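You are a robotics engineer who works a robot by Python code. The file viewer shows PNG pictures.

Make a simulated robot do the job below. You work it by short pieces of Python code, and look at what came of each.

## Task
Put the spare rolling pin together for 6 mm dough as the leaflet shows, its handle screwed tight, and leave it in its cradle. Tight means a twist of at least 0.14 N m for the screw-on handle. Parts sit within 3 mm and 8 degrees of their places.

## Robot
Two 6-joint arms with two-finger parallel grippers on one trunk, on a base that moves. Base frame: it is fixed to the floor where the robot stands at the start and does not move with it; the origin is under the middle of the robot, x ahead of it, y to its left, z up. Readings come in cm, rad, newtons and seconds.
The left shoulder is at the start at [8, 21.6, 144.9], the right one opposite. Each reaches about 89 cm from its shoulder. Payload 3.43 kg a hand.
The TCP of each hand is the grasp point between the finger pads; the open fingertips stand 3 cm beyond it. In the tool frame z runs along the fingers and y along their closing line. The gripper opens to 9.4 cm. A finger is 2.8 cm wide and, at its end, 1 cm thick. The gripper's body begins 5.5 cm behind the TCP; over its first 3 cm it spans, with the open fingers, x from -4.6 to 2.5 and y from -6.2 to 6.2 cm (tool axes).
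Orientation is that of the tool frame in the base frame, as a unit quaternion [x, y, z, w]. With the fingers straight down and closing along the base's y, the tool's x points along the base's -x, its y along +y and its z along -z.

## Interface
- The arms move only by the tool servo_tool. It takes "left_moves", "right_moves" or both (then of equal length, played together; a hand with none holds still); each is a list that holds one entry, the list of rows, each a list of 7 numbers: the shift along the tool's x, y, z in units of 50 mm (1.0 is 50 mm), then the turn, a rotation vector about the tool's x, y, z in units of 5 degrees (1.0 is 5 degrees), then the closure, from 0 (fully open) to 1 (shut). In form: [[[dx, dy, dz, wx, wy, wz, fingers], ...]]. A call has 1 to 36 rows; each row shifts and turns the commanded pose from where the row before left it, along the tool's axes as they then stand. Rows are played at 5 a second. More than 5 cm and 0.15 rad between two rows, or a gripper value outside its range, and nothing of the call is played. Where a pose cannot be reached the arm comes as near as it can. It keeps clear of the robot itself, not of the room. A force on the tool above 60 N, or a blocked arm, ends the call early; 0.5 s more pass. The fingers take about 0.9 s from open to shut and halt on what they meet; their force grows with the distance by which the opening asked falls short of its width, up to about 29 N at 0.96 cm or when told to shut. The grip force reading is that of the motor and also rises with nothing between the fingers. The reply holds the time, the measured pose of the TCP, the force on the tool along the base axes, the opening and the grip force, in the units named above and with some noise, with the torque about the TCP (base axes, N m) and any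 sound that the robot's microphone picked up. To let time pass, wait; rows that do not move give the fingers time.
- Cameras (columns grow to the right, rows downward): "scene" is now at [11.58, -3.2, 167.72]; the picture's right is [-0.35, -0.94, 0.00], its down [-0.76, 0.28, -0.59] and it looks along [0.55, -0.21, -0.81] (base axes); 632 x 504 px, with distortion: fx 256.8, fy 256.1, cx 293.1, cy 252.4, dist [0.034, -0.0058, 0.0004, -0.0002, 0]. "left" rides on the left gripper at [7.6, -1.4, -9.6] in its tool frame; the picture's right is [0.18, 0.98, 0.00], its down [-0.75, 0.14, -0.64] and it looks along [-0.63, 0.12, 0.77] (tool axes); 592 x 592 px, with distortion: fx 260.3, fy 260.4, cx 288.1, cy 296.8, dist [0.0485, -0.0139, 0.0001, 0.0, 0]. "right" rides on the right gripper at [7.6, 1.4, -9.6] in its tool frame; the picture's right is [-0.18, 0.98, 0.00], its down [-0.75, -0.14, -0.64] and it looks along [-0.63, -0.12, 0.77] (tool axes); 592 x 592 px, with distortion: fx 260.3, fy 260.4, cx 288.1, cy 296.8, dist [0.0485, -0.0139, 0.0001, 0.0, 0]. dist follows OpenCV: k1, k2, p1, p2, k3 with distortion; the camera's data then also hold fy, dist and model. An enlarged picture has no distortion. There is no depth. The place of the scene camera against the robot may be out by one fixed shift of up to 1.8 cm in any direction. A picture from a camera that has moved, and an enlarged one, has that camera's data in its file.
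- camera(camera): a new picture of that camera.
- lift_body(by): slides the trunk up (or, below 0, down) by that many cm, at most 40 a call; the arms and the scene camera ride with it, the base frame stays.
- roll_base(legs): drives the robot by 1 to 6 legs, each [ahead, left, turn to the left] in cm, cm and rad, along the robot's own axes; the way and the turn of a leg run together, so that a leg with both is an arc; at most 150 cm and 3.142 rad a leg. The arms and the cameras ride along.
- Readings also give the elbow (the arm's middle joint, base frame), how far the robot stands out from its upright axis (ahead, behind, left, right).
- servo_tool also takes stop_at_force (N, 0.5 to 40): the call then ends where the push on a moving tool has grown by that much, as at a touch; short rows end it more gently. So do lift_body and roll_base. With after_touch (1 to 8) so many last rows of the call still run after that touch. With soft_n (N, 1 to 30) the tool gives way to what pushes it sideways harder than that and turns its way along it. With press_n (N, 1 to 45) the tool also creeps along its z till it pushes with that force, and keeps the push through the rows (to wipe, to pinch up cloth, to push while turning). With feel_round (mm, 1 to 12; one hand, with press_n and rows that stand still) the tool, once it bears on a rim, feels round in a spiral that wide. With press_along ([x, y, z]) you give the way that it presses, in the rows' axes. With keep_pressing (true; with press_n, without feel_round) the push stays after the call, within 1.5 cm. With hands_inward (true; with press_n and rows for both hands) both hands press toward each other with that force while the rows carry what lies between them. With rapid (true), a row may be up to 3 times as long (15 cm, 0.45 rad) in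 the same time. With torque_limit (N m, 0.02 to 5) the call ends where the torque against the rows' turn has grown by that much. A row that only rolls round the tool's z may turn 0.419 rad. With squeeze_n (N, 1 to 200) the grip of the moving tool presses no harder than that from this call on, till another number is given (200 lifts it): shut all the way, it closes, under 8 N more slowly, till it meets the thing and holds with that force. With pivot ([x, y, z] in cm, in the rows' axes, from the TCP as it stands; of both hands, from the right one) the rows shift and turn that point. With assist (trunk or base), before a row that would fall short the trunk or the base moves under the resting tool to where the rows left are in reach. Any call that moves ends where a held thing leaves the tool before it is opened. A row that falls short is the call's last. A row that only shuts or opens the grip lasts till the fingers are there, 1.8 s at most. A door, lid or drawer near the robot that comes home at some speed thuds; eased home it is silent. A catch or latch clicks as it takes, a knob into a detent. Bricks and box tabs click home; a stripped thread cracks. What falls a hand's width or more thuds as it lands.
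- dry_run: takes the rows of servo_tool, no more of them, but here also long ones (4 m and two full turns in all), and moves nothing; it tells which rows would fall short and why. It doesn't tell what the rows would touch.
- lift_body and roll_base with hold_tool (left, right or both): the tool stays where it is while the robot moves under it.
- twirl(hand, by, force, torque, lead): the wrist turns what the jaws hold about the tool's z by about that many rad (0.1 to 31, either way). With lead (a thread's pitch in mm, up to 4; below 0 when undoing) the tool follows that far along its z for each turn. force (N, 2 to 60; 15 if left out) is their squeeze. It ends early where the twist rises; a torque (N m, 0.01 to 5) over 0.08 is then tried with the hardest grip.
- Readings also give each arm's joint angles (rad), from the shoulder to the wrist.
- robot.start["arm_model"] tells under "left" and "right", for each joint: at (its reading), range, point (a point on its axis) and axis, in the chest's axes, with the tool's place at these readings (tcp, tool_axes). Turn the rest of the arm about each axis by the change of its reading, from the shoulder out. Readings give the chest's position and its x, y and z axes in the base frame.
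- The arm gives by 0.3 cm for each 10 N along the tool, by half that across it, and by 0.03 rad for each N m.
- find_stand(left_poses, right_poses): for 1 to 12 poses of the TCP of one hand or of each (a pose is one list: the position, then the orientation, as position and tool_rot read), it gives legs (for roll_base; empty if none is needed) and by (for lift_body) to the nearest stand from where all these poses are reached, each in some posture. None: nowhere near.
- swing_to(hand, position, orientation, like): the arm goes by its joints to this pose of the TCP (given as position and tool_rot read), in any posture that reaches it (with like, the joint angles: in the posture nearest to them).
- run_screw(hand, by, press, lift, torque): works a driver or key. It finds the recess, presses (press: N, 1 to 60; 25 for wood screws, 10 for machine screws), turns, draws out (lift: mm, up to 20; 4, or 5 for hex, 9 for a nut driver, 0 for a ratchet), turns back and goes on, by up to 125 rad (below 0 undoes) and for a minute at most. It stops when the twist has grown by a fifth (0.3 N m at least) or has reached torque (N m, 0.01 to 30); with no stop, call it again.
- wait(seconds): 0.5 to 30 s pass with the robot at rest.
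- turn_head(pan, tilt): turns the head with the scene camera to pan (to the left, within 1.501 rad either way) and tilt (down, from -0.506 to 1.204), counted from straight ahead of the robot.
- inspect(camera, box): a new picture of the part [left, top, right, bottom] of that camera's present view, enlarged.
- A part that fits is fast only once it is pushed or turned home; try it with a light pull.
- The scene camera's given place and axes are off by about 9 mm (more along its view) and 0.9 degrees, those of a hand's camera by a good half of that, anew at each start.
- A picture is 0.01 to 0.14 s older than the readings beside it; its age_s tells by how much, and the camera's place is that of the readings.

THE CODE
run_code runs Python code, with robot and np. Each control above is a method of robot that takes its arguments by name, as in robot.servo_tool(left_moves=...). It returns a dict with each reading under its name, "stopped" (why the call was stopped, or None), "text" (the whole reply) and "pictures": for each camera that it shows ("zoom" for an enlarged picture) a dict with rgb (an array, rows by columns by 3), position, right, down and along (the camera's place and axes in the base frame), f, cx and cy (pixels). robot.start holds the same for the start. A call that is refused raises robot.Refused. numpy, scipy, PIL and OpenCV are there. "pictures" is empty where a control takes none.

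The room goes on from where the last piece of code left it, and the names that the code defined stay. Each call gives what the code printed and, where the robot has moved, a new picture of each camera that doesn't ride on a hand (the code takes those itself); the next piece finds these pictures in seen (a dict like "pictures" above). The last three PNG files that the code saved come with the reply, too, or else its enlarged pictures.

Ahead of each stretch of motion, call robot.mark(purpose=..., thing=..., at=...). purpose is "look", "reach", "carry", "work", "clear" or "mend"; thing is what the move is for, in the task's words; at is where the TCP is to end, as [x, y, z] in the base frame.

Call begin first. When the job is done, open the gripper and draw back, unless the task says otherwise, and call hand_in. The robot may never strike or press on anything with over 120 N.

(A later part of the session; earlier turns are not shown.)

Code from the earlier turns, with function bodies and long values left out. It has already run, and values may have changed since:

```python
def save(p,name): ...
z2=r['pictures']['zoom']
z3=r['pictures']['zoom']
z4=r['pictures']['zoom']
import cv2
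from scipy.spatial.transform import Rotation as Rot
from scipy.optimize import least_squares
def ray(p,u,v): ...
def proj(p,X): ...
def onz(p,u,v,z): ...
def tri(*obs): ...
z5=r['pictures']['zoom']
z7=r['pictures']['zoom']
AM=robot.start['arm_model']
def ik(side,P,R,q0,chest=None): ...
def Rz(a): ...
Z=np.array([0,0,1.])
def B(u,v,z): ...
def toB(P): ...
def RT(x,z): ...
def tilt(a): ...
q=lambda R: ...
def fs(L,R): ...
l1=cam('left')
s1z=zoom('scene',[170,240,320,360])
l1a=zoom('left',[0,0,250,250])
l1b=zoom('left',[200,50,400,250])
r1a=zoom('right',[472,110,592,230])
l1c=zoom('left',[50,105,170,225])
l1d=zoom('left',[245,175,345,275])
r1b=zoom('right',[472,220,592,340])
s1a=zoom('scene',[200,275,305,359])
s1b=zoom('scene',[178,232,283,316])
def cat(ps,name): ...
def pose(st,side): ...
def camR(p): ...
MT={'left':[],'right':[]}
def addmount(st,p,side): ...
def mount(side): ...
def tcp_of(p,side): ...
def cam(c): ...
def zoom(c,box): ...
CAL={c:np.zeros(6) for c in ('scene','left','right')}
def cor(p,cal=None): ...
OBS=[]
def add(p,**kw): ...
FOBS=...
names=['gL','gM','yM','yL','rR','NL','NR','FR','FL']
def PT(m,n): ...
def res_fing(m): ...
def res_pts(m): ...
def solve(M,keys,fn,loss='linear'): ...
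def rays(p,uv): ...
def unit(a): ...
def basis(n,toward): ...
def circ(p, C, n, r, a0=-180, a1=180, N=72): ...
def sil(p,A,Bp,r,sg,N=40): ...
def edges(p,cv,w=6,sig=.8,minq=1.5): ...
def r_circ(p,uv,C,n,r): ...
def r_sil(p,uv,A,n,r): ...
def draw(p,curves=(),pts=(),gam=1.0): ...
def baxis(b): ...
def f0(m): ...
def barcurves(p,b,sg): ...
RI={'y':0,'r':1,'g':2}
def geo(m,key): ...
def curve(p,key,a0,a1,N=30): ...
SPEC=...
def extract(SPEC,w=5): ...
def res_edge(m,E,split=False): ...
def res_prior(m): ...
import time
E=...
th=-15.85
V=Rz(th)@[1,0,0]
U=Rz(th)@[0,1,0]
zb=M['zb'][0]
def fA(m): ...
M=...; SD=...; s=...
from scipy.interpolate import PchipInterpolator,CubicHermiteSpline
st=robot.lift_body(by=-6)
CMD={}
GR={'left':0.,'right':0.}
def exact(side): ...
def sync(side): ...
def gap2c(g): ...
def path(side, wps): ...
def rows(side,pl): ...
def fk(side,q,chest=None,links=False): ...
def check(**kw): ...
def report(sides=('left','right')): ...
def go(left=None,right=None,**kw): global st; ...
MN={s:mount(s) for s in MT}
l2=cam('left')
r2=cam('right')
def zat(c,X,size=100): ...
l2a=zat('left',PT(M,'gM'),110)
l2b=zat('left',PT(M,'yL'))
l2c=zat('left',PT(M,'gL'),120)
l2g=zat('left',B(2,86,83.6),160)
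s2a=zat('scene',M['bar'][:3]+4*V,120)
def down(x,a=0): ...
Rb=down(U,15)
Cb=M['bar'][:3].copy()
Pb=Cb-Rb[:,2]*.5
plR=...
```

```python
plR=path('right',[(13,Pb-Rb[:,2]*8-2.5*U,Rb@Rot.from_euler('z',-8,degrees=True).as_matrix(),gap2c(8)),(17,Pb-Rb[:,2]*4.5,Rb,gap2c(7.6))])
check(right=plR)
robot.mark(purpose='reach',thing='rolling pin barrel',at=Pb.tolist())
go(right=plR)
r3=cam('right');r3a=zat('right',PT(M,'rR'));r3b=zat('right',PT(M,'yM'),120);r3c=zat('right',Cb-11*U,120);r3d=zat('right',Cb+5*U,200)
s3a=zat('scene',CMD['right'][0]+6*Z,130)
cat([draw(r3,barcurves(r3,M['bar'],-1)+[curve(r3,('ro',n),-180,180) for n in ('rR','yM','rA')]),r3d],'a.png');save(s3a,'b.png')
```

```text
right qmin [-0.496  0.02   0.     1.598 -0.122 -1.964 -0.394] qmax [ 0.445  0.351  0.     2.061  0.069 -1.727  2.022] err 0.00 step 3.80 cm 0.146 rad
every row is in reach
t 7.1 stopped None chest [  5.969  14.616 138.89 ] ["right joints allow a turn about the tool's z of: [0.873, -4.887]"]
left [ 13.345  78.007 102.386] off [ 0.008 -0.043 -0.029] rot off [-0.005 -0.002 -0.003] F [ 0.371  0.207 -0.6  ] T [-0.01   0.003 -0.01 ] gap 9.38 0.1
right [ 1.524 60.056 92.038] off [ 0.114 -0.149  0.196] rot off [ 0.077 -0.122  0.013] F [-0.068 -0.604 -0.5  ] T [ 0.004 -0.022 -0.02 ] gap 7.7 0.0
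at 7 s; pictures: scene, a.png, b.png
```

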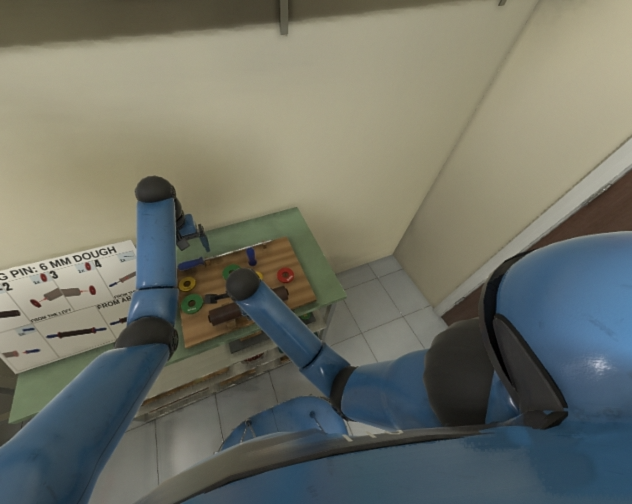

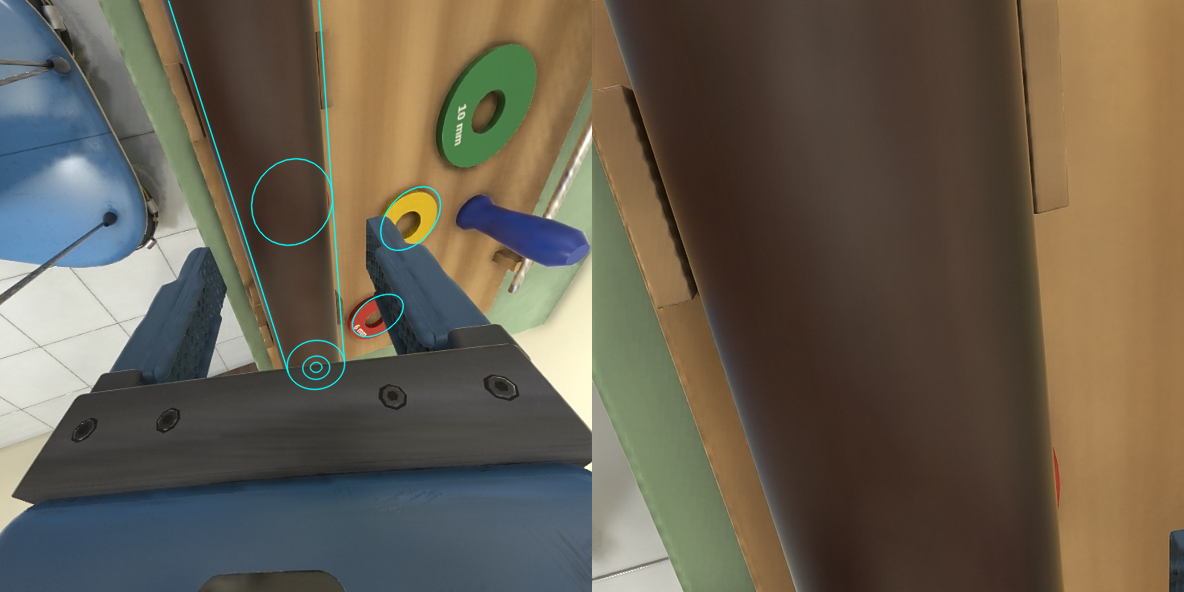

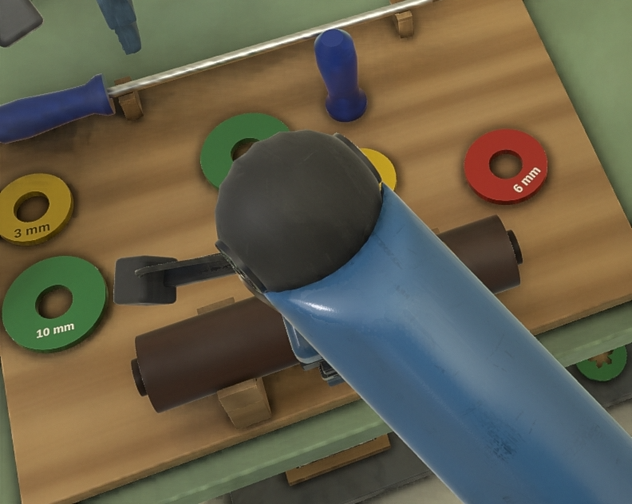

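```python
r3e=zat('right',PT(M,'gM'),150);r3f=zat('right',B(-4.3,80.4,86),150)
add(r3,gM=(488,111),yM=(409,224))
M,SD,s=solve(M,[k for k in M if k not in('rA','hb','hr')],lambda m:np.r_[res_prior(m),res_fing(m),res_pts(m)*np.r_[np.full(len(OBS)*2-4,.7),[5]*4],res_edge(m,E)])
SP2=[(r3e,('ro','gM'),90,270),(r3e,('ri','gM'),-75,75),(r3e,('rob','gM'),-75,75),(r3d,('sil','bar',1),2,5),(r3d,('sil','bar',-1),2,5),(r3d,('sil','bar',1),5,9),(r3d,('sil','bar',-1),5,9),(r3c,('sil','bar',1),-10,-6),(r3c,('sil','bar',-1),-10,-6)]
for p,ns in [(l2a,['gM']),(l2b,['yL']),(l2c,['gL']),(s2a,['yM','rR','gM']),(s3a,['rR','gL'])]:
    for n in ns: SP2+=[(p,('ro',n),90,270),(p,('ri',n),-75,75)]
def refit(SP,ws=(10,4),skip=('rA','hb','hr')):
    global M,SD,E
    for w in ws:
        E2=extract(SP,w)
        M,SD,s=solve(M,[k for k in M if k not in skip],lambda m:np.r_[res_prior(m),res_fing(m),res_pts(m)*.7,res_edge(m,E+E2)],loss='soft_l1')
    E=E+E2
    for c in CAL: CAL[c]=M[c]
    for k in ('scene','left','right','zb','t','fing','bar','dim','rad'): print(k,M[k],SD[k])
    for (p,key,uv),r in zip(E2,res_edge(M,E2,True)):
        if len(r): print(p['cam'][0],*key,len(r),'%.1f %.1f'%(np.median(r),r.std()),end=' | ')
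    print();print(res_fing(M),'med',np.median(np.abs(res_edge(M,E))))
refit(SP2)
print(toB(M['bar'][:3]),toB(PT(M,'rR')))
cat([draw(r3,barcurves(r3,M['bar'],-1)+[curve(r3,('ro',n),-180,180) for n in ('rR','yM','rA','gM')]),draw(r3d,barcurves(r3d,M['bar'],-1)+[curve(r3d,('ro','rA'),-180,180)])],'a.png')
```

```text
scene [ 0.957 -0.121  0.251 -0.009  0.013 -0.002] [0.086 0.096 0.113 0.001 0.001 0.001]
left [ 0.019 -0.484 -0.076 -0.    -0.006 -0.01 ] [0.018 0.073 0.124 0.001 0.001 0.001]
right [-0.321 -0.488  1.787 -0.001  0.016  0.007] [0.023 0.091 0.11  0.001 0.001 0.001]
zb [80.953] [0.139]
t [0.644] [0.006]
fing [ 1.339 -0.016  3.636] [0.02  0.02  0.132]
bar [ 59.348 -15.515  86.715 -15.984  -0.076] [0.024 0.017 0.141 0.052 0.063]
dim [ 2.456 11.927  0.651  1.171  0.5  ] [0.005 0.023 0.009 0.007 0.007]
rad [2.763 3.078 3.467 1.256] [0.005 0.004 0.004 0.003]
r ro gM 24 0.0 0.4 | r ri gM 24 -0.2 0.7 | r rob gM 24 0.2 0.8 | r sil bar 1 12 -0.2 1.4 | r sil bar -1 12 0.1 0.1 | r sil bar 1 9 0.7 0.4 | r sil bar -1 11 -0.5 0.9 | r sil bar 1 12 -0.5 0.6 | r sil bar -1 12 0.3 0.2 | l ro gM 24 0.3 0.7 | l ri gM 24 -1.6 0.8 | l ro yL 24 -1.0 1.0 | l ri yL 24 0.6 1.2 | l ro gL 15 0.7 2.3 | l ri gL 17 1.1 2.5 | s ro yM 24 -0.0 0.2 | s ri yM 24 -0.0 0.2 | s ro rR 24 -0.0 0.2 | s ri rR 24 -0.2 0.3 | s ro gM 24 -0.5 0.3 | s ri gM 24 0.3 0.3 | s ro rR 24 -0.0 0.1 | s ri rR 24 -0.3 0.2 | s ro gL 18 -0.0 0.4 | s ri gL 24 0.0 0.3 | 
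[ 0.111  3.309  0.249  1.012  0.39   4.506 -0.177  4.2   -2.432 -0.744 -1.578 -0.686 -0.993 -0.787 -0.755 -1.082] med 0.40585439615735724
[ 1.284 61.329 86.715] [-13.88   70.29   81.596]
at 7 s; pictures: a.png
```

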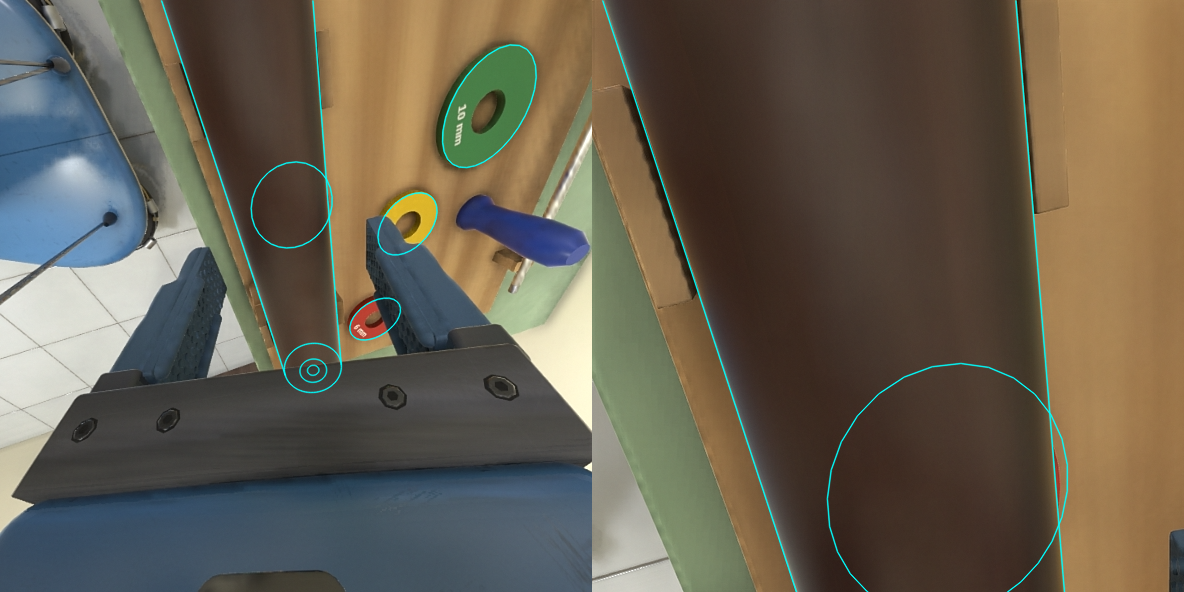

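```python
for p in (l1,l1a,l1d,l2,l2a,l2b,l2c,l2g,r3,r3a,r3c,r3d,r3e,r3f,s2a,s3a): print(p['cam'],p['position'],p['age_s'])
def vkey(p): return 'v_'+p['cam'][0]+'_%.2f_%.2f_%.2f'%tuple(p['position'])
def cor(p,cal=None):
    cal=cal or M
    if '_R' not in p: p['_R']=camR(p);p['_k']=vkey(p)
    e=cal[p['cam']]+cal.get(p['_k'],0);R=p['_R'];R2=R@cv2.Rodrigues(e[3:])[0]
    o=dict(p);o['position']=p['position']+R@e[:3];o['right'],o['down'],o['along']=R2.T;return o
def res_fing(m):
    r=[]
    for p,sx,sy,uv in FOBS:
        P,R=tcp_of(p,p['cam']);w,d,zt=m['fing'];r+=list((proj(cor(p,{p['cam']:m[p['cam']]}),P+R@[sx*w,sy*(p.get('gap',9.38)/2+d),zt])-uv)/2)
    return np.array(r)
def res_view(m): return np.concatenate([m[k]/[.06,.06,.06,.001,.001,.001] for k in m if k.startswith('v_')])
def soft(r): return np.sign(r)*np.sqrt(2*(np.sqrt(1+r*r)-1))
def refit(SP,ws=(10,4),skip=('rA','hb','hr')):
    global M,SD,E
    for p in [e[0] for e in E+SP+OBS]: M.setdefault(vkey(p),np.zeros(6))
    for w in ws:
        E2=extract(SP,w)
        M,SD,s=solve(M,[k for k in M if k not in skip],lambda m:np.r_[res_prior(m),res_view(m),res_fing(m),soft(res_pts(m)*.7),.6*soft(res_edge(m,E+E2)*1.5)])
    E=E+E2
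    for k in ('scene','left','right','zb','t','fing','bar','dim','rad'): print(k,M[k],SD[k])
    for (p,key,uv),r in zip(E2,res_edge(M,E2,True)):
        if len(r): print(p['cam'][0],*key,len(r),'%.1f %.1f'%(np.median(r),r.std()),end=' | ')
    print();print(res_fing(M),'med',np.median(np.abs(res_edge(M,E))))
E=E[:len(SPEC)]
t0=time.time();refit(SP2,ws=(5,));print(time.time()-t0)
for k in M:
    if k.startswith('v_'): print(k,M[k]*[1,1,1,100,100,100])
print(toB(M['bar'][:3]),toB(PT(M,'rR')))
```

```text
left [ 71.14  -7.64 118.03] 0.035
left [ 71.14  -7.64 118.03] 0.035
left [ 71.14  -7.64 118.03] 0.035
left [ 70.96  -7.69 112.06] 0.032
left [ 70.96  -7.69 112.06] 0.032
left [ 70.96  -7.69 112.06] 0.032
left [ 70.96  -7.69 112.06] 0.032
left [ 70.96  -7.69 112.06] 0.032
right [ 59.25  -7.25 101.72] 0.041
right [ 59.25  -7.25 101.72] 0.041
right [ 59.25  -7.25 101.72] 0.041
right [ 59.25  -7.25 101.72] 0.041
right [ 59.25  -7.25 101.72] 0.041
right [ 59.25  -7.25 101.72] 0.041
scene [ 25.83  -4.66 161.68] 0.031
scene [ 25.77  -4.64 161.69] 0.027
scene [ 1.036 -0.712 -0.989 -0.011  0.012  0.   ] [0.236 0.15  0.158 0.002 0.002 0.001]
left [-0.06  -0.036 -0.912 -0.006 -0.002 -0.002] [0.024 0.053 0.119 0.002 0.001 0.001]
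right [-0.272 -0.045  0.982  0.     0.01   0.006] [0.021 0.05  0.109 0.001 0.001 0.001]
zb [81.585] [0.125]
t [0.646] [0.007]
fing [1.378 0.086 3.014] [0.012 0.032 0.066]
bar [ 59.177 -15.484  87.56  -16.134   0.011] [0.053 0.041 0.125 0.062 0.028]
dim [ 2.46  12.107  0.654  1.17   0.502] [0.007 0.045 0.009 0.008 0.008]
rad [2.791 3.08  3.496 1.26 ] [0.006 0.006 0.007 0.003]
r ro gM 24 -0.0 0.3 | r ri gM 24 -0.0 0.6 | r rob gM 24 -0.1 1.0 | r sil bar 1 12 -0.1 1.8 | r sil bar -1 12 0.4 0.1 | r sil bar 1 9 0.7 0.4 | r sil bar -1 11 0.1 1.0 | r sil bar 1 12 -0.4 0.8 | r sil bar -1 12 -0.3 0.8 | l ro gM 24 -0.3 0.3 | l ri gM 24 -0.4 0.4 | l ro yL 24 -0.2 0.3 | l ri yL 24 0.0 0.3 | l ro gL 19 1.1 5.3 | l ri gL 21 -0.3 1.3 | s ro yM 24 0.0 0.1 | s ri yM 24 -0.1 0.1 | s ro rR 24 0.0 0.1 | s ri rR 24 -0.0 0.1 | s ro gM 24 -0.1 0.2 | s ri gM 24 0.0 0.1 | s ro rR 24 -0.0 0.1 | s ri rR 24 -0.1 0.1 | s ro gL 17 -0.0 0.2 | s ri gL 24 -0.1 0.1 | 
[-0.346  1.098  0.501 -1.226  0.257 -0.242 -0.55   0.268 -0.827 -0.164  0.617  0.249 -0.352 -0.175  0.396  0.242] med 0.17787192435142235
11.166685581207275
v_l_55.62_6.74_118.15 [ 0.016 -0.001  0.031  0.012  0.073 -0.038]
v_l_71.14_-7.64_118.03 [-0.072  0.002 -0.01   0.025 -0.064 -0.042]
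v_r_45.29_-50.18_109.57 [ 0.024  0.02   0.049 -0.007 -0.044  0.042]
v_s_11.58_-3.20_167.72 [-0.025 -0.033 -0.017 -0.044 -0.059  0.034]
v_s_26.10_-4.74_167.70 [ 0.005  0.023  0.016  0.042  0.021 -0.032]
v_r_43.10_-41.26_109.57 [-0.018 -0.048 -0.006  0.026 -0.068 -0.031]
v_r_59.25_-7.25_101.72 [ 0.043  0.007  0.003 -0.01   0.156  0.021]
v_l_70.96_-7.69_112.06 [ 0.077 -0.004 -0.071 -0.06  -0.009  0.072]
v_s_25.83_-4.66_161.68 [ 0.013  0.003 -0.    -0.002  0.031  0.019]
v_s_25.77_-4.64_161.69 [ 0.01   0.005 -0.002 -0.006  0.019 -0.022]
[ 1.267 61.156 87.56 ] [-13.88   70.24   82.232]
at 7 s; pictures: none, as the robot has not moved
```

```python
Cb=M['bar'][:3].copy();Rb=down(Rz(-16.0)@[0,1,0],15);Pb=Cb-Rb[:,2]*.5
robot.mark(purpose='reach',thing='rolling pin barrel',at=Pb.tolist())
pl=path('right',[(5,Pb,Rb,gap2c(6.4))]);pl+=[(Pb,Rb,1.0)]
go(right=pl)
Pg,Rg=exact('right');r4=cam('right');r4a=zat('right',Cb+4*U,300)
cat([draw(r4,barcurves(r4,M['bar'],-1))],'a.png')
```

```text
t 9.4 stopped None chest [  5.808  14.526 138.82 ] ["right joints allow a turn about the tool's z of: [0.873, -4.887]"]
left [ 13.446  77.933 102.518] off [ 0.109 -0.117  0.103] rot off [-0.075  0.104  0.025] F [ 0.468 -0.549  0.6  ] T [0.005 0.019 0.02 ] gap 9.38 0.1
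right [ 1.465 61.    88.169] off [ 0.197 -0.026  0.127] rot off [ 0.085 -0.169 -0.19 ] F [-0.218 -0.77   0.6  ] T [-0.008  0.117  0.06 ] gap 5.26 28.6
at 9 s; pictures: scene, a.png
```

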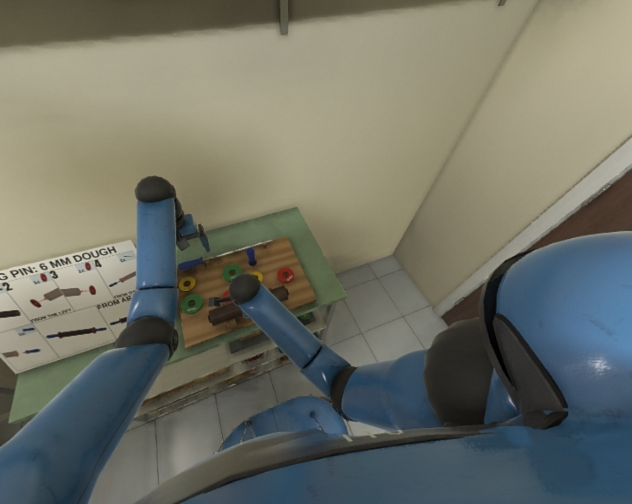

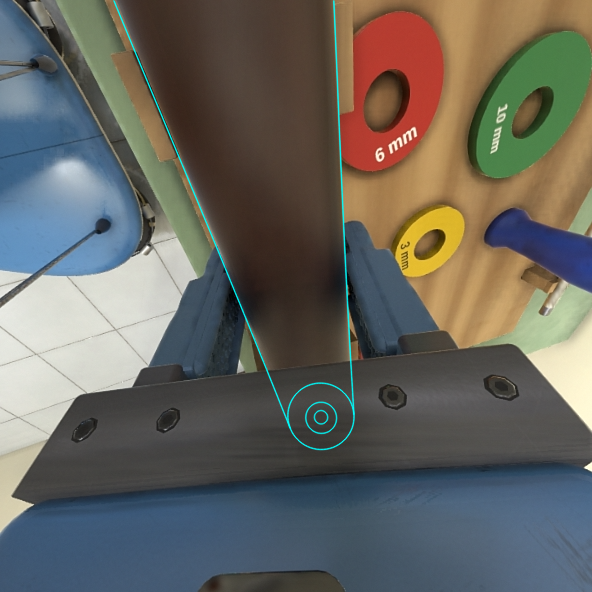

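```python
print(st['text'])
X=onz(cor(r4),386,101,M['zb'][0]+.64);print(toB(X));M['rA']=X[:2]
r4b=zat('right',X,180);s4=zoom('scene',[165,225,330,357]);l4=cam('left');s4a=zat('scene',X)
r4c=zat('right',PT(M,'yM'));r4d=zat('right',PT(M,'gM'),170)
rs=('rR','yM','rA','gM','gL','yL')
cat([draw(r4b,[curve(r4b,('ro','rA'),-180,180)]),draw(l4,[curve(l4,('ro',n),-180,180) for n in rs])],'a.png')
cat([draw(s4,[curve(s4,('ro',n),-180,180) for n in rs])],'b.png')
```

```text
t: 9.4
left_position: [78.61, -8.43, 102.5]
left_tool_rot: [0.143, 0.99, 0.0, 0.0]
left_ft_force: [-0.4, 0.6, 0.6]
left_wrist_torque: [0.02, 0.0, 0.02]
left_finger_gap: 9.38
left_grip_force: 0.1
left_joint angles: [-0.236, 0.703, 0.0, 1.279, 0.0, -1.983, 0.236]
left_elbow: [52.2, 6.66, 113.78]
right_position: [59.07, -15.33, 88.09]
right_tool_rot: [0.793, 0.595, 0.076, 0.104]
right_ft_force: [-0.8, 0.0, 0.6]
right_wrist_torque: [0.11, -0.04, 0.06]
right_finger_gap: 5.26
right_grip_force: 28.6
right_joint angles: [-0.487, 0.065, 0.0, 1.78, -0.12, -1.613, 2.032]
right_elbow: [22.87, -20.01, 103.0]
right joints allow a turn about the tool's z of: [0.873, -4.887]
trunk travel left (down, up): [-72.1, 11.9]
robot x, y, heading: [15.61, 1.84, -0.282]
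stands out: [68.0, 39.8, 33.8, 34.1]
chest position: [15.56, 1.62, 138.82]
chest axes: [[0.9587, -0.2845, 0.0], [0.2845, 0.9587, 0.0], [0.0, 0.0, 1.0]]
head pan, tilt: [-0.358, 0.944]
[ 6.552 68.731 82.225]
at 9 s; pictures: a.png, b.png
```

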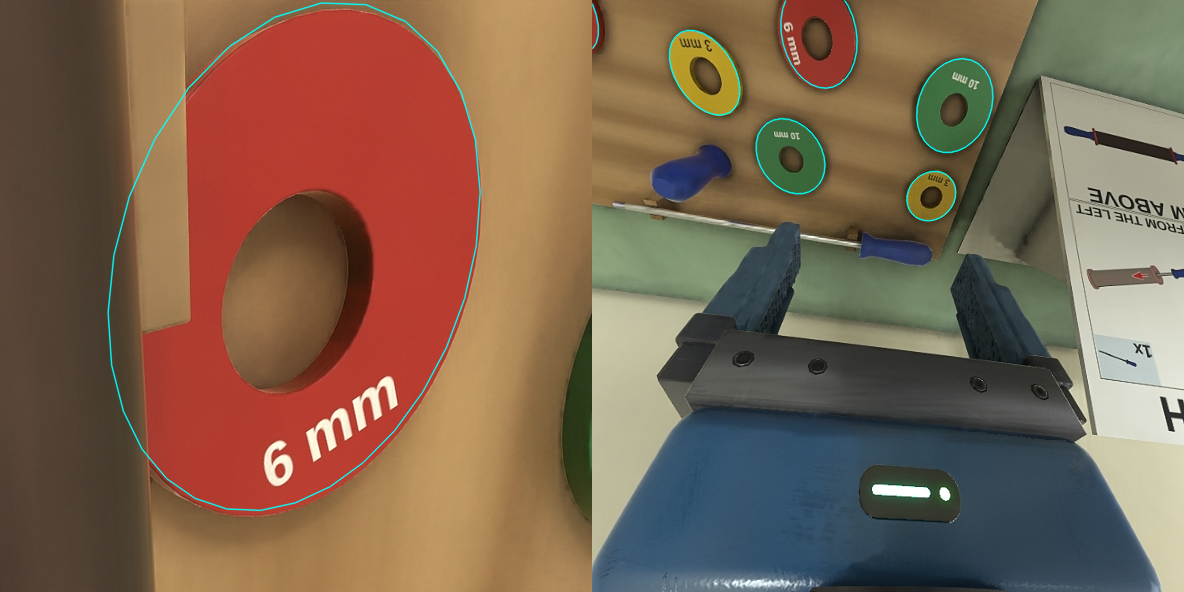

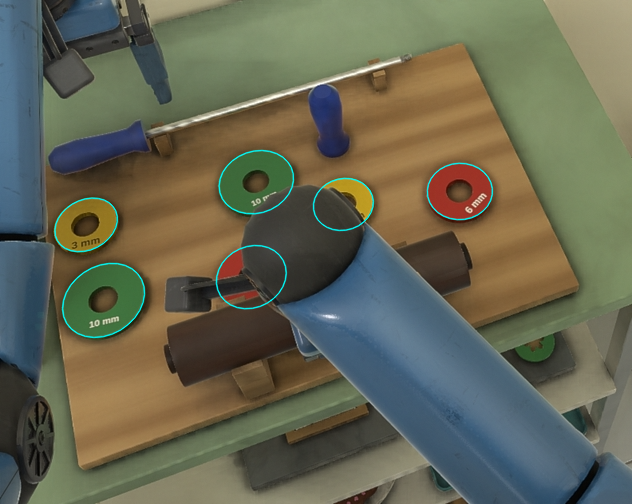

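```python
l4a=zat('left',PT(M,'rA'));l4b=zat('left',PT(M,'yM'));l4c=zat('left',PT(M,'yL'))
SP=[(r4b,('ro','rA'),110,250),(r4b,('ri','rA'),-75,75),(r4c,('ro','yM'),130,230),(r4c,('ri','yM'),-75,75),(r4d,('ri','gM'),-75,75)]
for p,n in [(l4a,'rA'),(l4b,'yM'),(l4c,'yL')]: SP+=[(p,('ro',n),90,270),(p,('ri',n),-75,75)]
refit(SP,ws=(14,4),skip=('hb','hr'))
zb=M['zb'][0];A=PT(M,'rA');Bq=PT(M,'rR');print(toB(A),toB(Bq))
HS=[((7.66,0,-10.3),2.8),((4,0,-11),2),((0,0,-20.5),4.8),((0,0,-14),4.5),((-1,3,-7.5),4),((-1,-3,-7.5),4),((0,4.3,0),2),((0,-4.3,0),2)]
def clearance(pL,pR):
    out=[]
    for (a,Ra,_),(b,Rb_,_) in zip(pL,pR):
        f=lambda c,sg,i:np.array(c)+([0,sg*1.46,0] if i==0 else 0)
        out.append(min(np.linalg.norm(a+Ra@f(c,-1,i)-b-Rb_@f(d,1,j))-r-s for i,(c,r) in enumerate(HS) for j,(d,s) in enumerate(HS)))
    return np.array(out)
def atz(P,z): return np.r_[P[:2],z]
g=gap2c(7.3)
RLa=down(-V);RRb=down(U)
GR['right']=g
plR=[(*CMD['right'],g)]+path('right',[(4,Pb-Rb[:,2]*6-U,Rb,g),(10,atz(Bq+.8*U-V,94.5),RRb,g),(15,atz(Bq,zb+5.2),RRb,g)])
plR+=[plR[-1]]
GR['right']=1.
plL=[(*CMD['left'],0.)]*4+path('left',[(13,atz(A,zb+5.2),RLa,g)])
print(clearance(plL,plR));print(toB([p for p,_,_ in plR]));check(left=plL,right=plR)
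```

```text
scene [ 0.967 -0.736 -0.968 -0.011  0.012 -0.   ] [0.229 0.143 0.148 0.001 0.002 0.001]
left [-0.062 -0.048 -0.846 -0.006 -0.002 -0.002] [0.021 0.05  0.101 0.001 0.001 0.001]
right [-0.254 -0.053  1.041  0.001  0.009  0.006] [0.017 0.048 0.093 0.001 0.001 0.001]
zb [81.516] [0.107]
t [0.646] [0.006]
fing [1.373 0.07  3.029] [0.01  0.025 0.065]
bar [ 59.203 -15.473  87.5   -16.13    0.012] [0.043 0.039 0.112 0.06  0.028]
dim [ 2.461 12.12   0.654  1.171  0.502] [0.006 0.044 0.009 0.008 0.008]
rad [2.794 3.085 3.496 1.26 ] [0.005 0.005 0.006 0.002]
r ro rA 24 -0.0 0.2 | r ri rA 24 0.2 0.5 | r ro yM 24 0.2 0.2 | r ri yM 24 0.1 0.2 | r ri gM 24 -0.2 0.6 | l ro rA 15 0.1 0.3 | l ri rA 24 -0.1 0.7 | l ro yM 24 -0.2 0.2 | l ri yM 24 0.1 0.2 | l ro yL 24 0.0 0.2 | l ri yL 24 0.0 0.1 | 
[-0.423  1.179  0.431 -1.151  0.229 -0.236 -0.544  0.274 -0.877 -0.201  0.566  0.193 -0.468 -0.183  0.386  0.28 ] med 0.19178938097139575
[ 6.363 68.791 82.162] [-13.855  70.266  82.162]
[11.187 11.243 10.832 10.063  9.145  7.677  5.74   4.876  5.931  5.869  5.925  5.556  4.894  4.166  3.621  3.369  3.346]
[[  1.267  61.026  88.043]
 [  1.149  60.718  89.152]
 [  0.943  60.192  91.049]
 [  0.65   59.694  92.892]
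 [  0.267  59.473  93.838]
 [ -0.975  60.15   94.038]
 [ -3.436  61.857  94.203]
 [ -6.495  64.109  94.332]
 [ -9.532  66.418  94.425]
 [-11.925  68.299  94.481]
 [-13.055  69.266  94.5  ]
 [-13.32   69.588  93.728]
 [-13.534  69.854  91.872]
 [-13.695  70.059  89.624]
 [-13.803  70.198  87.675]
 [-13.855  70.266  86.716]
 [-13.855  70.266  86.716]]
left qmin [-0.415  0.434  0.     1.243  0.    -1.977  0.237] qmax [-0.235  0.708  0.     1.304  0.002 -1.677  0.427] err 0.00 step 2.08 cm 0.001 rad
right qmin [-0.487  0.054  0.     1.363 -0.12  -1.963  1.612] qmax [-0.053  0.366  0.     1.976  0.    -1.607  2.028] err 0.00 step 3.82 cm 0.063 rad
every row is in reach
at 9 s; pictures: scene, 126_zoom.png, 128_zoom.png, 130_zoom.png
```

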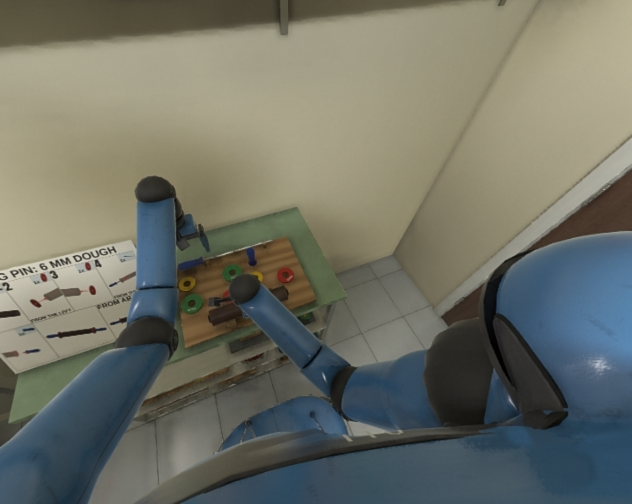

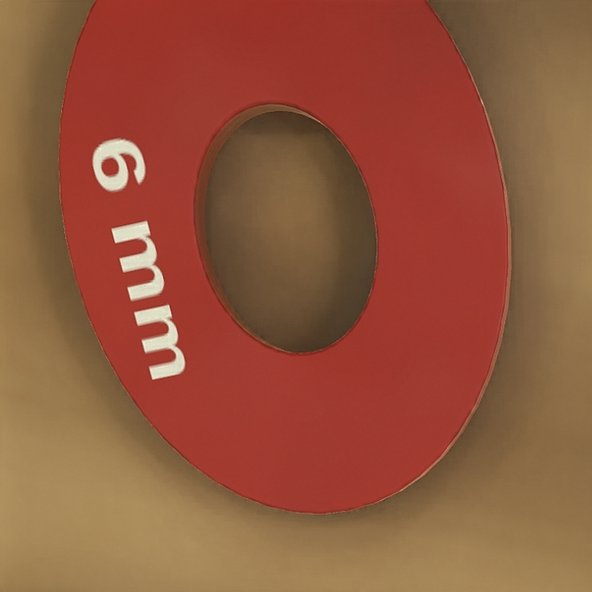

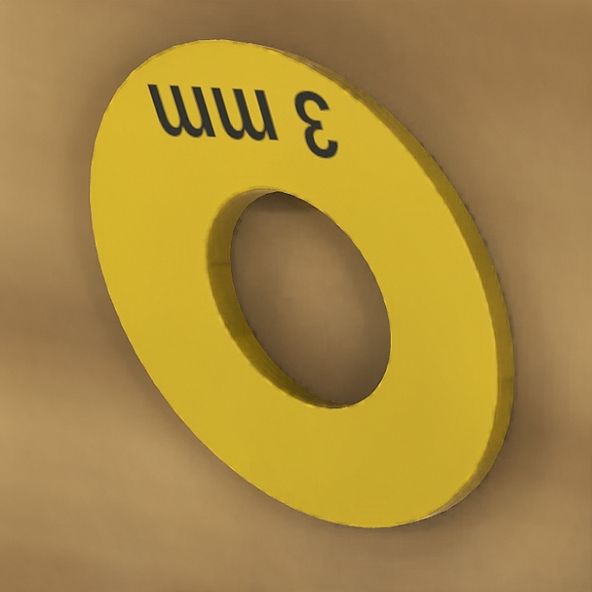

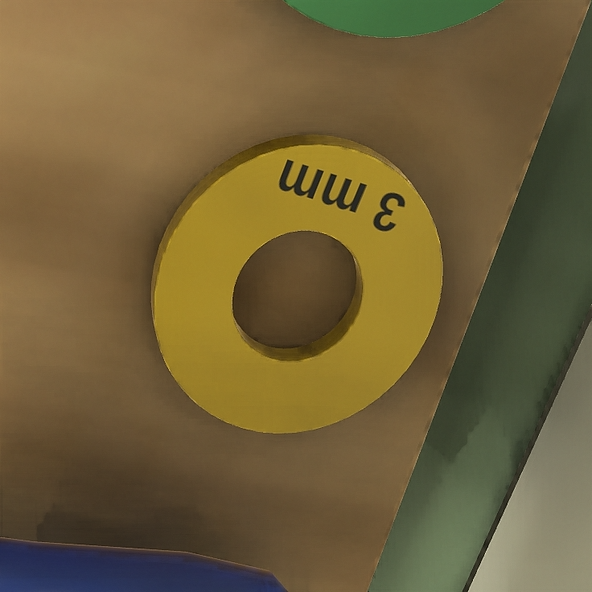

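```python
robot.mark(purpose='reach',thing='the two 6 mm rings',at=atz(A,zb+3.1).tolist())
go(left=plL,right=plR)
l5=cam('left');r5=cam('right');l5a=zat('left',A,170);r5a=zat('right',Bq,170)
s5=zoom('scene',[165,225,330,357])
def tipz(side):
    P,R=exact(side);g_=st[side+'_finger_gap'];out=[]
    for sy in (-1,1):
        p=zat(side,P+R@[0,sy*(g_/2+.2),3]);p['gap']=g_;w,d,zt=M['fing']
        p['pred']=proj(cor(p,{side:M[side]}),[P+R@[sx*w,sy*(g_/2+d),zt] for sx in (1,-1)]);print(side,sy,p['pred'].ravel());out.append(p)
    return out
tl=tipz('left');tr=tipz('right')
cat([draw(p,[curve(p,('ro',n),-180,180) for n in ns]) for p,ns in ((l5,('rA','gM','yM')),(r5,('rR',)))],'a.png')
cat([draw(p,gam=.7) for p in tl],'b.png');cat([draw(p,gam=.7) for p in tr],'c.png')
```

```text
t 13.9 stopped None chest [  5.797  14.56  138.82 ] ["left joints allow a turn about the tool's z of: [3.316, -2.443]", "right joints allow a turn about the tool's z of: [1.396, -4.538]"]
left [ 6.414 68.804 86.68 ] off [ 0.051  0.012 -0.036] rot off [ 0.136  0.256 -0.058] F [0.233 0.454 0.8  ] T [0.005 0.019 0.02 ] gap 7.19 0.0
right [-13.573  70.234  86.874] off [ 0.282 -0.032  0.157] rot off [ 0.091  0.078 -0.143] F [-0.66   0.603 -0.1  ] T [0.027 0.023 0.   ] gap 7.26 0.1
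left -1 [317.019 164.898 306.465 408.986]
left 1 [331.503 176.854 243.156 394.375]
right -1 [253.98  157.885 357.189 406.958]
right 1 [283.389 144.026 284.876 427.183]
at 14 s; pictures: scene, a.png, b.png, c.png
```

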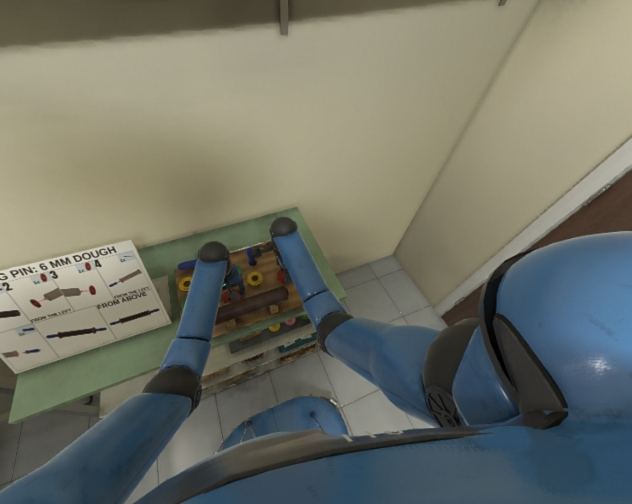

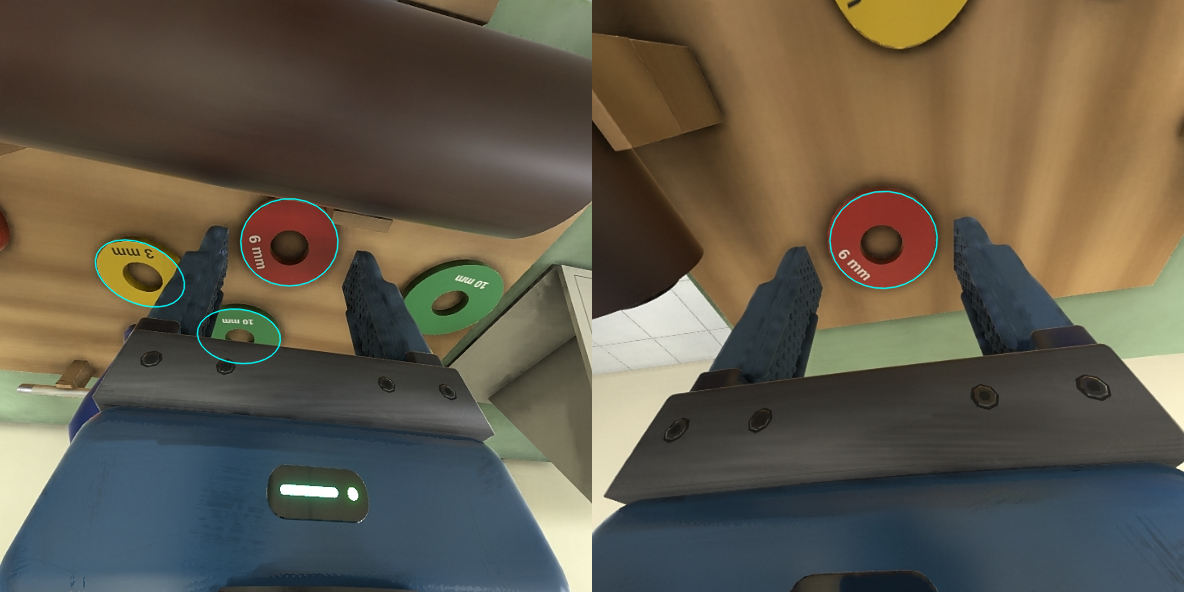

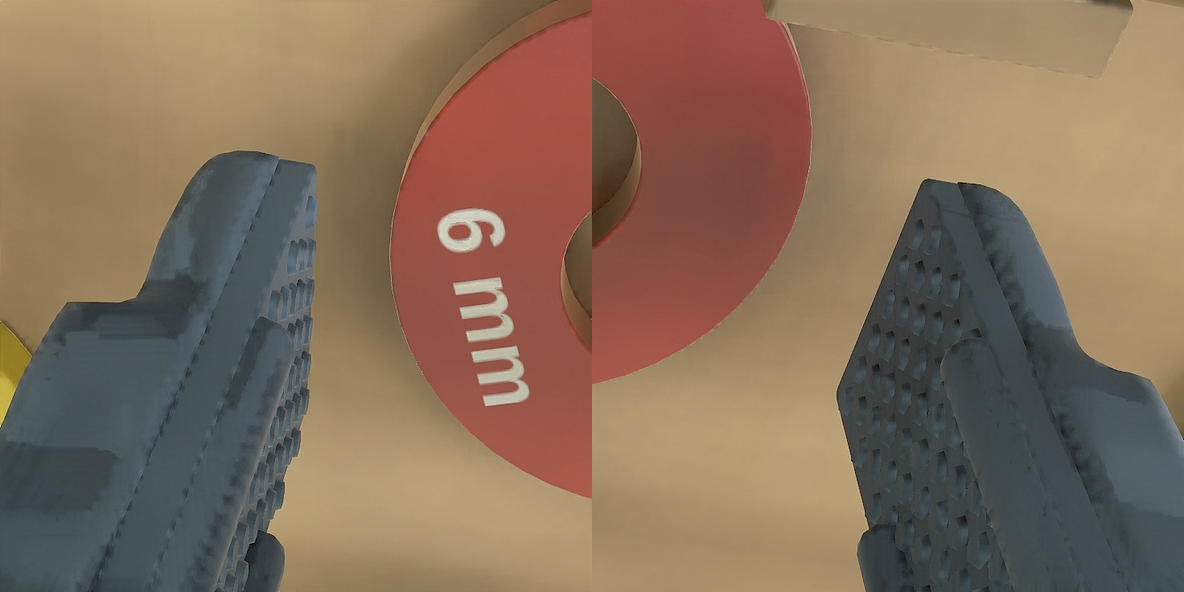

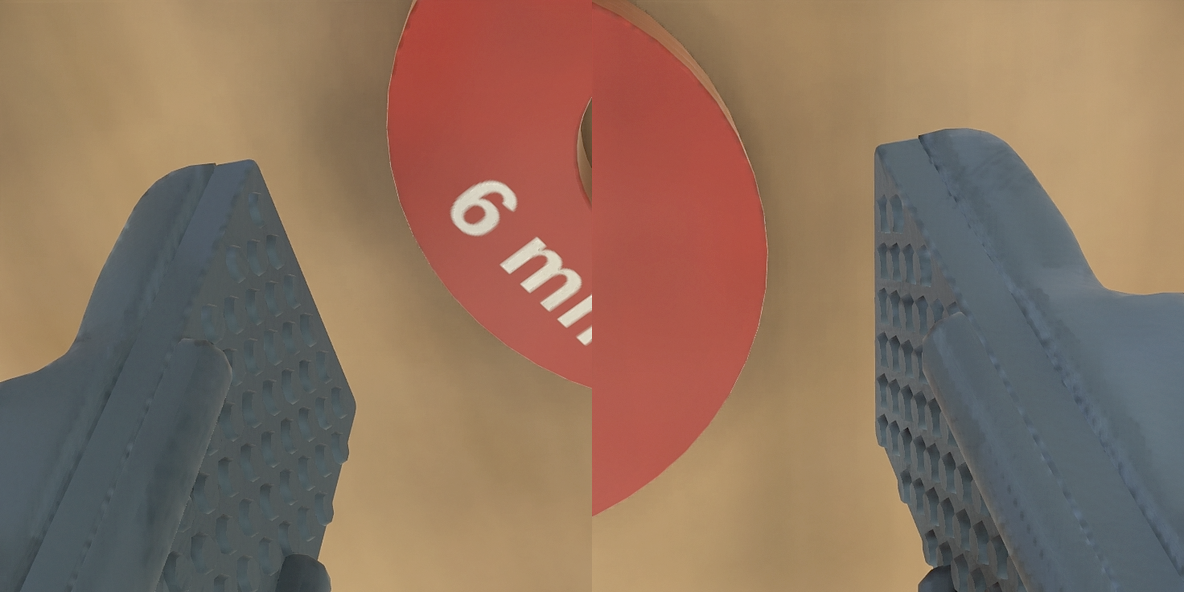

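```python
FOBS+=[(tl[0],1,-1,(317,164)),(tl[1],1,1,(332,177)),(tl[1],-1,1,(243,394)),(tr[0],1,-1,(255,158)),(tr[0],-1,-1,(357,407)),(tr[1],1,1,(283,145))]
MN={s:mount(s) for s in MT}
l5b=zat('left',PT(M,'gL'),130);l5c=zat('left',PT(M,'yM'),130)
SP=[(l5a,('ro','rA'),90,270),(l5a,('ri','rA'),-70,70),(r5a,('ro','rR'),90,270),(r5a,('ri','rR'),-70,70),(l5b,('ri','gL'),-70,70),(l5b,('ro','gL'),150,210),(l5c,('ri','yM'),-70,70)]
for n in ('gL',): SP+=[]
refit(SP,ws=(10,4),skip=('hb','hr'))
zb=M['zb'][0];A=PT(M,'rA');Bq=PT(M,'rR');print(toB(A),toB(Bq))
def intool(p,X):
    # a point seen in hand picture p, in that hand's tool frame (view error taken out)
    a=cor(p);b=cor(p,{p['cam']:M[p['cam']]});Ra=np.stack([a['right'],a['down'],a['along']],1);Rb_=np.stack([b['right'],b['down'],b['along']],1)
    W=b['position']+Rb_@Ra.T@(X-a['position']);P,R=tcp_of(p,p['cam']);return R.T@(W-P),W
print(intool(l5a,A),intool(r5a,Bq))
cat([draw(p,[curve(p,(k,n),-180,180,60) for k in ('ro','ri','rob','rib')]) for p,n in ((l5a,'rA'),(r5a,'rR'))],'a.png');save(s5,'b.png')
```

```text
scene [ 1.004 -0.703 -0.904 -0.011  0.012  0.   ] [0.227 0.14  0.136 0.001 0.002 0.001]
left [-0.098 -0.066 -0.892 -0.007 -0.001 -0.001] [0.017 0.047 0.08  0.001 0.001 0.001]
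right [-0.23  -0.056  1.002  0.001  0.009  0.006] [0.016 0.046 0.075 0.001 0.001 0.001]
zb [81.539] [0.089]
t [0.645] [0.006]
fing [1.374 0.072 3.017] [0.008 0.017 0.064]
bar [ 59.206 -15.464  87.527 -16.153   0.013] [0.036 0.038 0.098 0.055 0.028]
dim [ 2.46  12.11   0.655  1.171  0.502] [0.006 0.043 0.009 0.008 0.008]
rad [2.794 3.085 3.495 1.259] [0.004 0.004 0.005 0.002]
l ro rA 24 -0.0 0.2 | l ri rA 24 0.1 0.3 | r ro rR 24 0.0 0.2 | r ri rR 24 -0.0 0.4 | l ri gL 24 -0.2 0.6 | l ro gL 24 -0.0 0.4 | l ri yM 24 -0.0 0.2 | 
[-0.359  1.271  0.53  -1.183  0.142 -0.353 -0.629  0.023 -0.85   0.02   0.641  0.346 -0.522 -0.247  0.376  0.165  0.037  0.512 -0.273 -0.159  0.053 -0.034
 -0.519  0.139  0.135  0.108  0.198 -0.525] med 0.18928337332861317
[ 6.378 68.791 82.184] [-13.821  70.258  82.184]
(array([-0.122, -0.018,  4.582]), array([ 68.023, -12.669,  82.105])) (array([-0.245, -0.051,  4.697]), array([ 63.763, -32.442,  82.184]))
at 14 s; pictures: a.png, b.png
```

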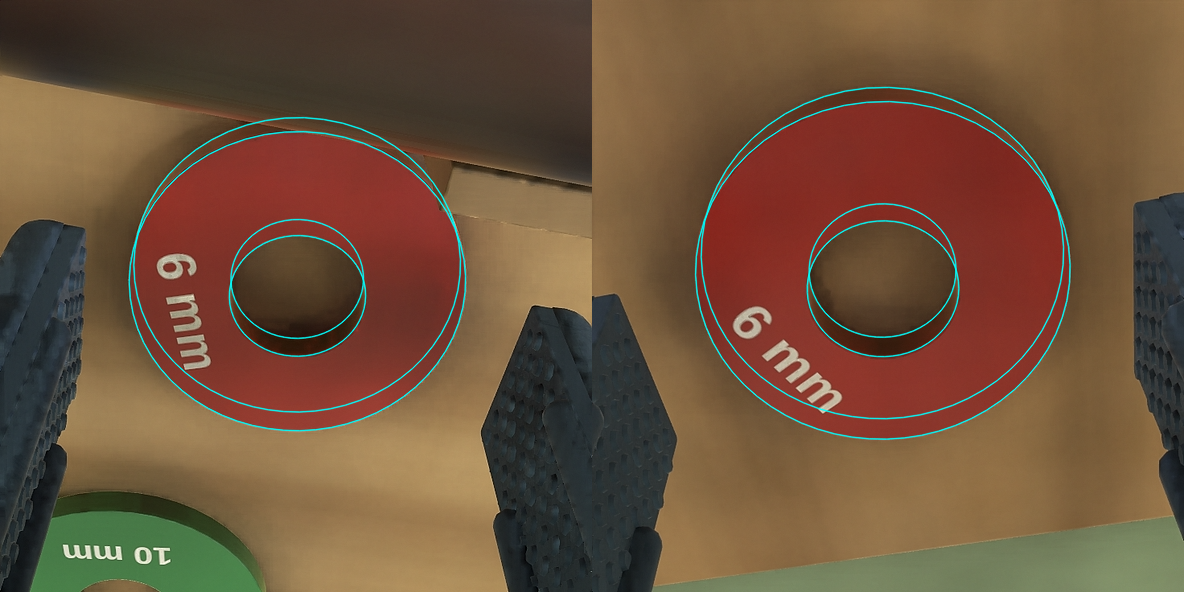

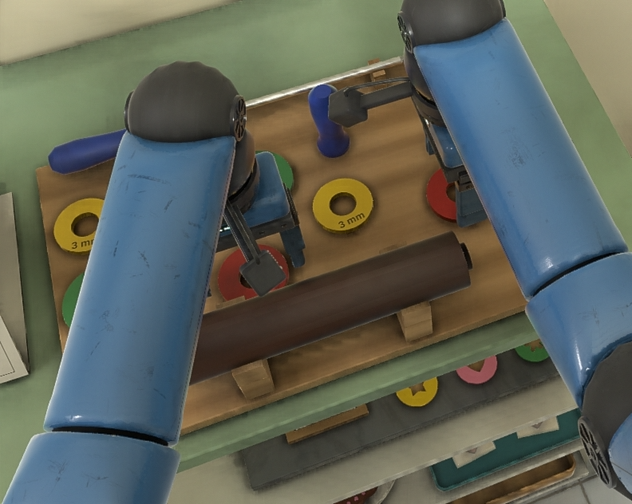

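```python
sync('left');sync('right')
WA=intool(l5a,A)[1];WB=intool(r5a,Bq)[1]
PA=WA+Z*(3.02-.645+.1);PB=WB+Z*(3.02-.645+.1)
plL=path('left',[(4,PA,RLa,g)]);plR=path('right',[(4,PB,RRb,g)])
plL+=[plL[-1],(PA,RLa,1.)];plR+=[plR[-1],(PB,RRb,1.)]
go(left=plL,right=plR)
def fit_ring(side,x0=None,ws=(10,4,3)):
    # ring held at the fingertips: centre of the face toward the hand and its tilt, in the tool frame
    P,R=exact(side);x=np.array([0,0,2.47,0,0.]) if x0 is None else x0.copy()
    p=zat(side,P+R@x[:3],175);pc=cor(p,{side:M[side]});ro,ri=M['rad'][1],M['rad'][3];t=M['t'][0]
    G=lambda x:(P+R@x[:3],R@unit([x[3],x[4],1]))
    for w in ws:
        C,n=G(x)
        es=[(0,ro,edges(p,circ(pc,C,n,ro,115,245,40),w)),(0,ri,edges(p,circ(pc,C,n,ri,-70,70,30),w)),(0,ro,edges(p,circ(pc,C,n,ro,-50,50,30),min(w,6))),(0,ri,edges(p,circ(pc,C,n,ri,130,230,20),min(w,6)))]
        s=least_squares(lambda x:np.concatenate([r_circ(pc,uv,G(x)[0]+d*G(x)[1],G(x)[1],r) for d,r,uv in es]),x,loss='soft_l1',f_scale=.5);x=s.x
    C,n=G(x);print(side,'ring in tool',x[:3],'tilt deg',np.degrees(x[3:]),'res %.2f'%np.median(np.abs(s.fun)))
    return x,draw(p,[circ(pc,C,n,ro),circ(pc,C,n,ri)],[e[2] for e in es])
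xl,i1=fit_ring('left');xr,i2=fit_ring('right');cat([i1,i2],'a.png')
```

```text
t 16.4 stopped None chest [  5.804  14.548 138.82 ] ["left joints allow a turn about the tool's z of: [3.316, -2.443]", "right joints allow a turn about the tool's z of: [1.396, -4.538]"]
left [ 6.563 68.787 84.582] off [ 0.172 -0.11   0.002] rot off [-0.061 -0.312 -0.081] F [ 0.165 -0.151 -0.3  ] T [-0.014  0.025 -0.02 ] gap 6.06 28.7
right [-13.798  70.19   84.564] off [-0.004 -0.009 -0.095] rot off [-0.06   0.121 -0.181] F [-0.591  0.48   1.4  ] T [ 0.025  0.014 -0.01 ] gap 6.06 28.5
left ring in tool [-0.061 -0.011  2.403] tilt deg [0.348 0.364] res 0.38
right ring in tool [ 0.139 -0.004  2.415] tilt deg [0.213 0.088] res 0.54
at 16 s; pictures: scene, a.png
```

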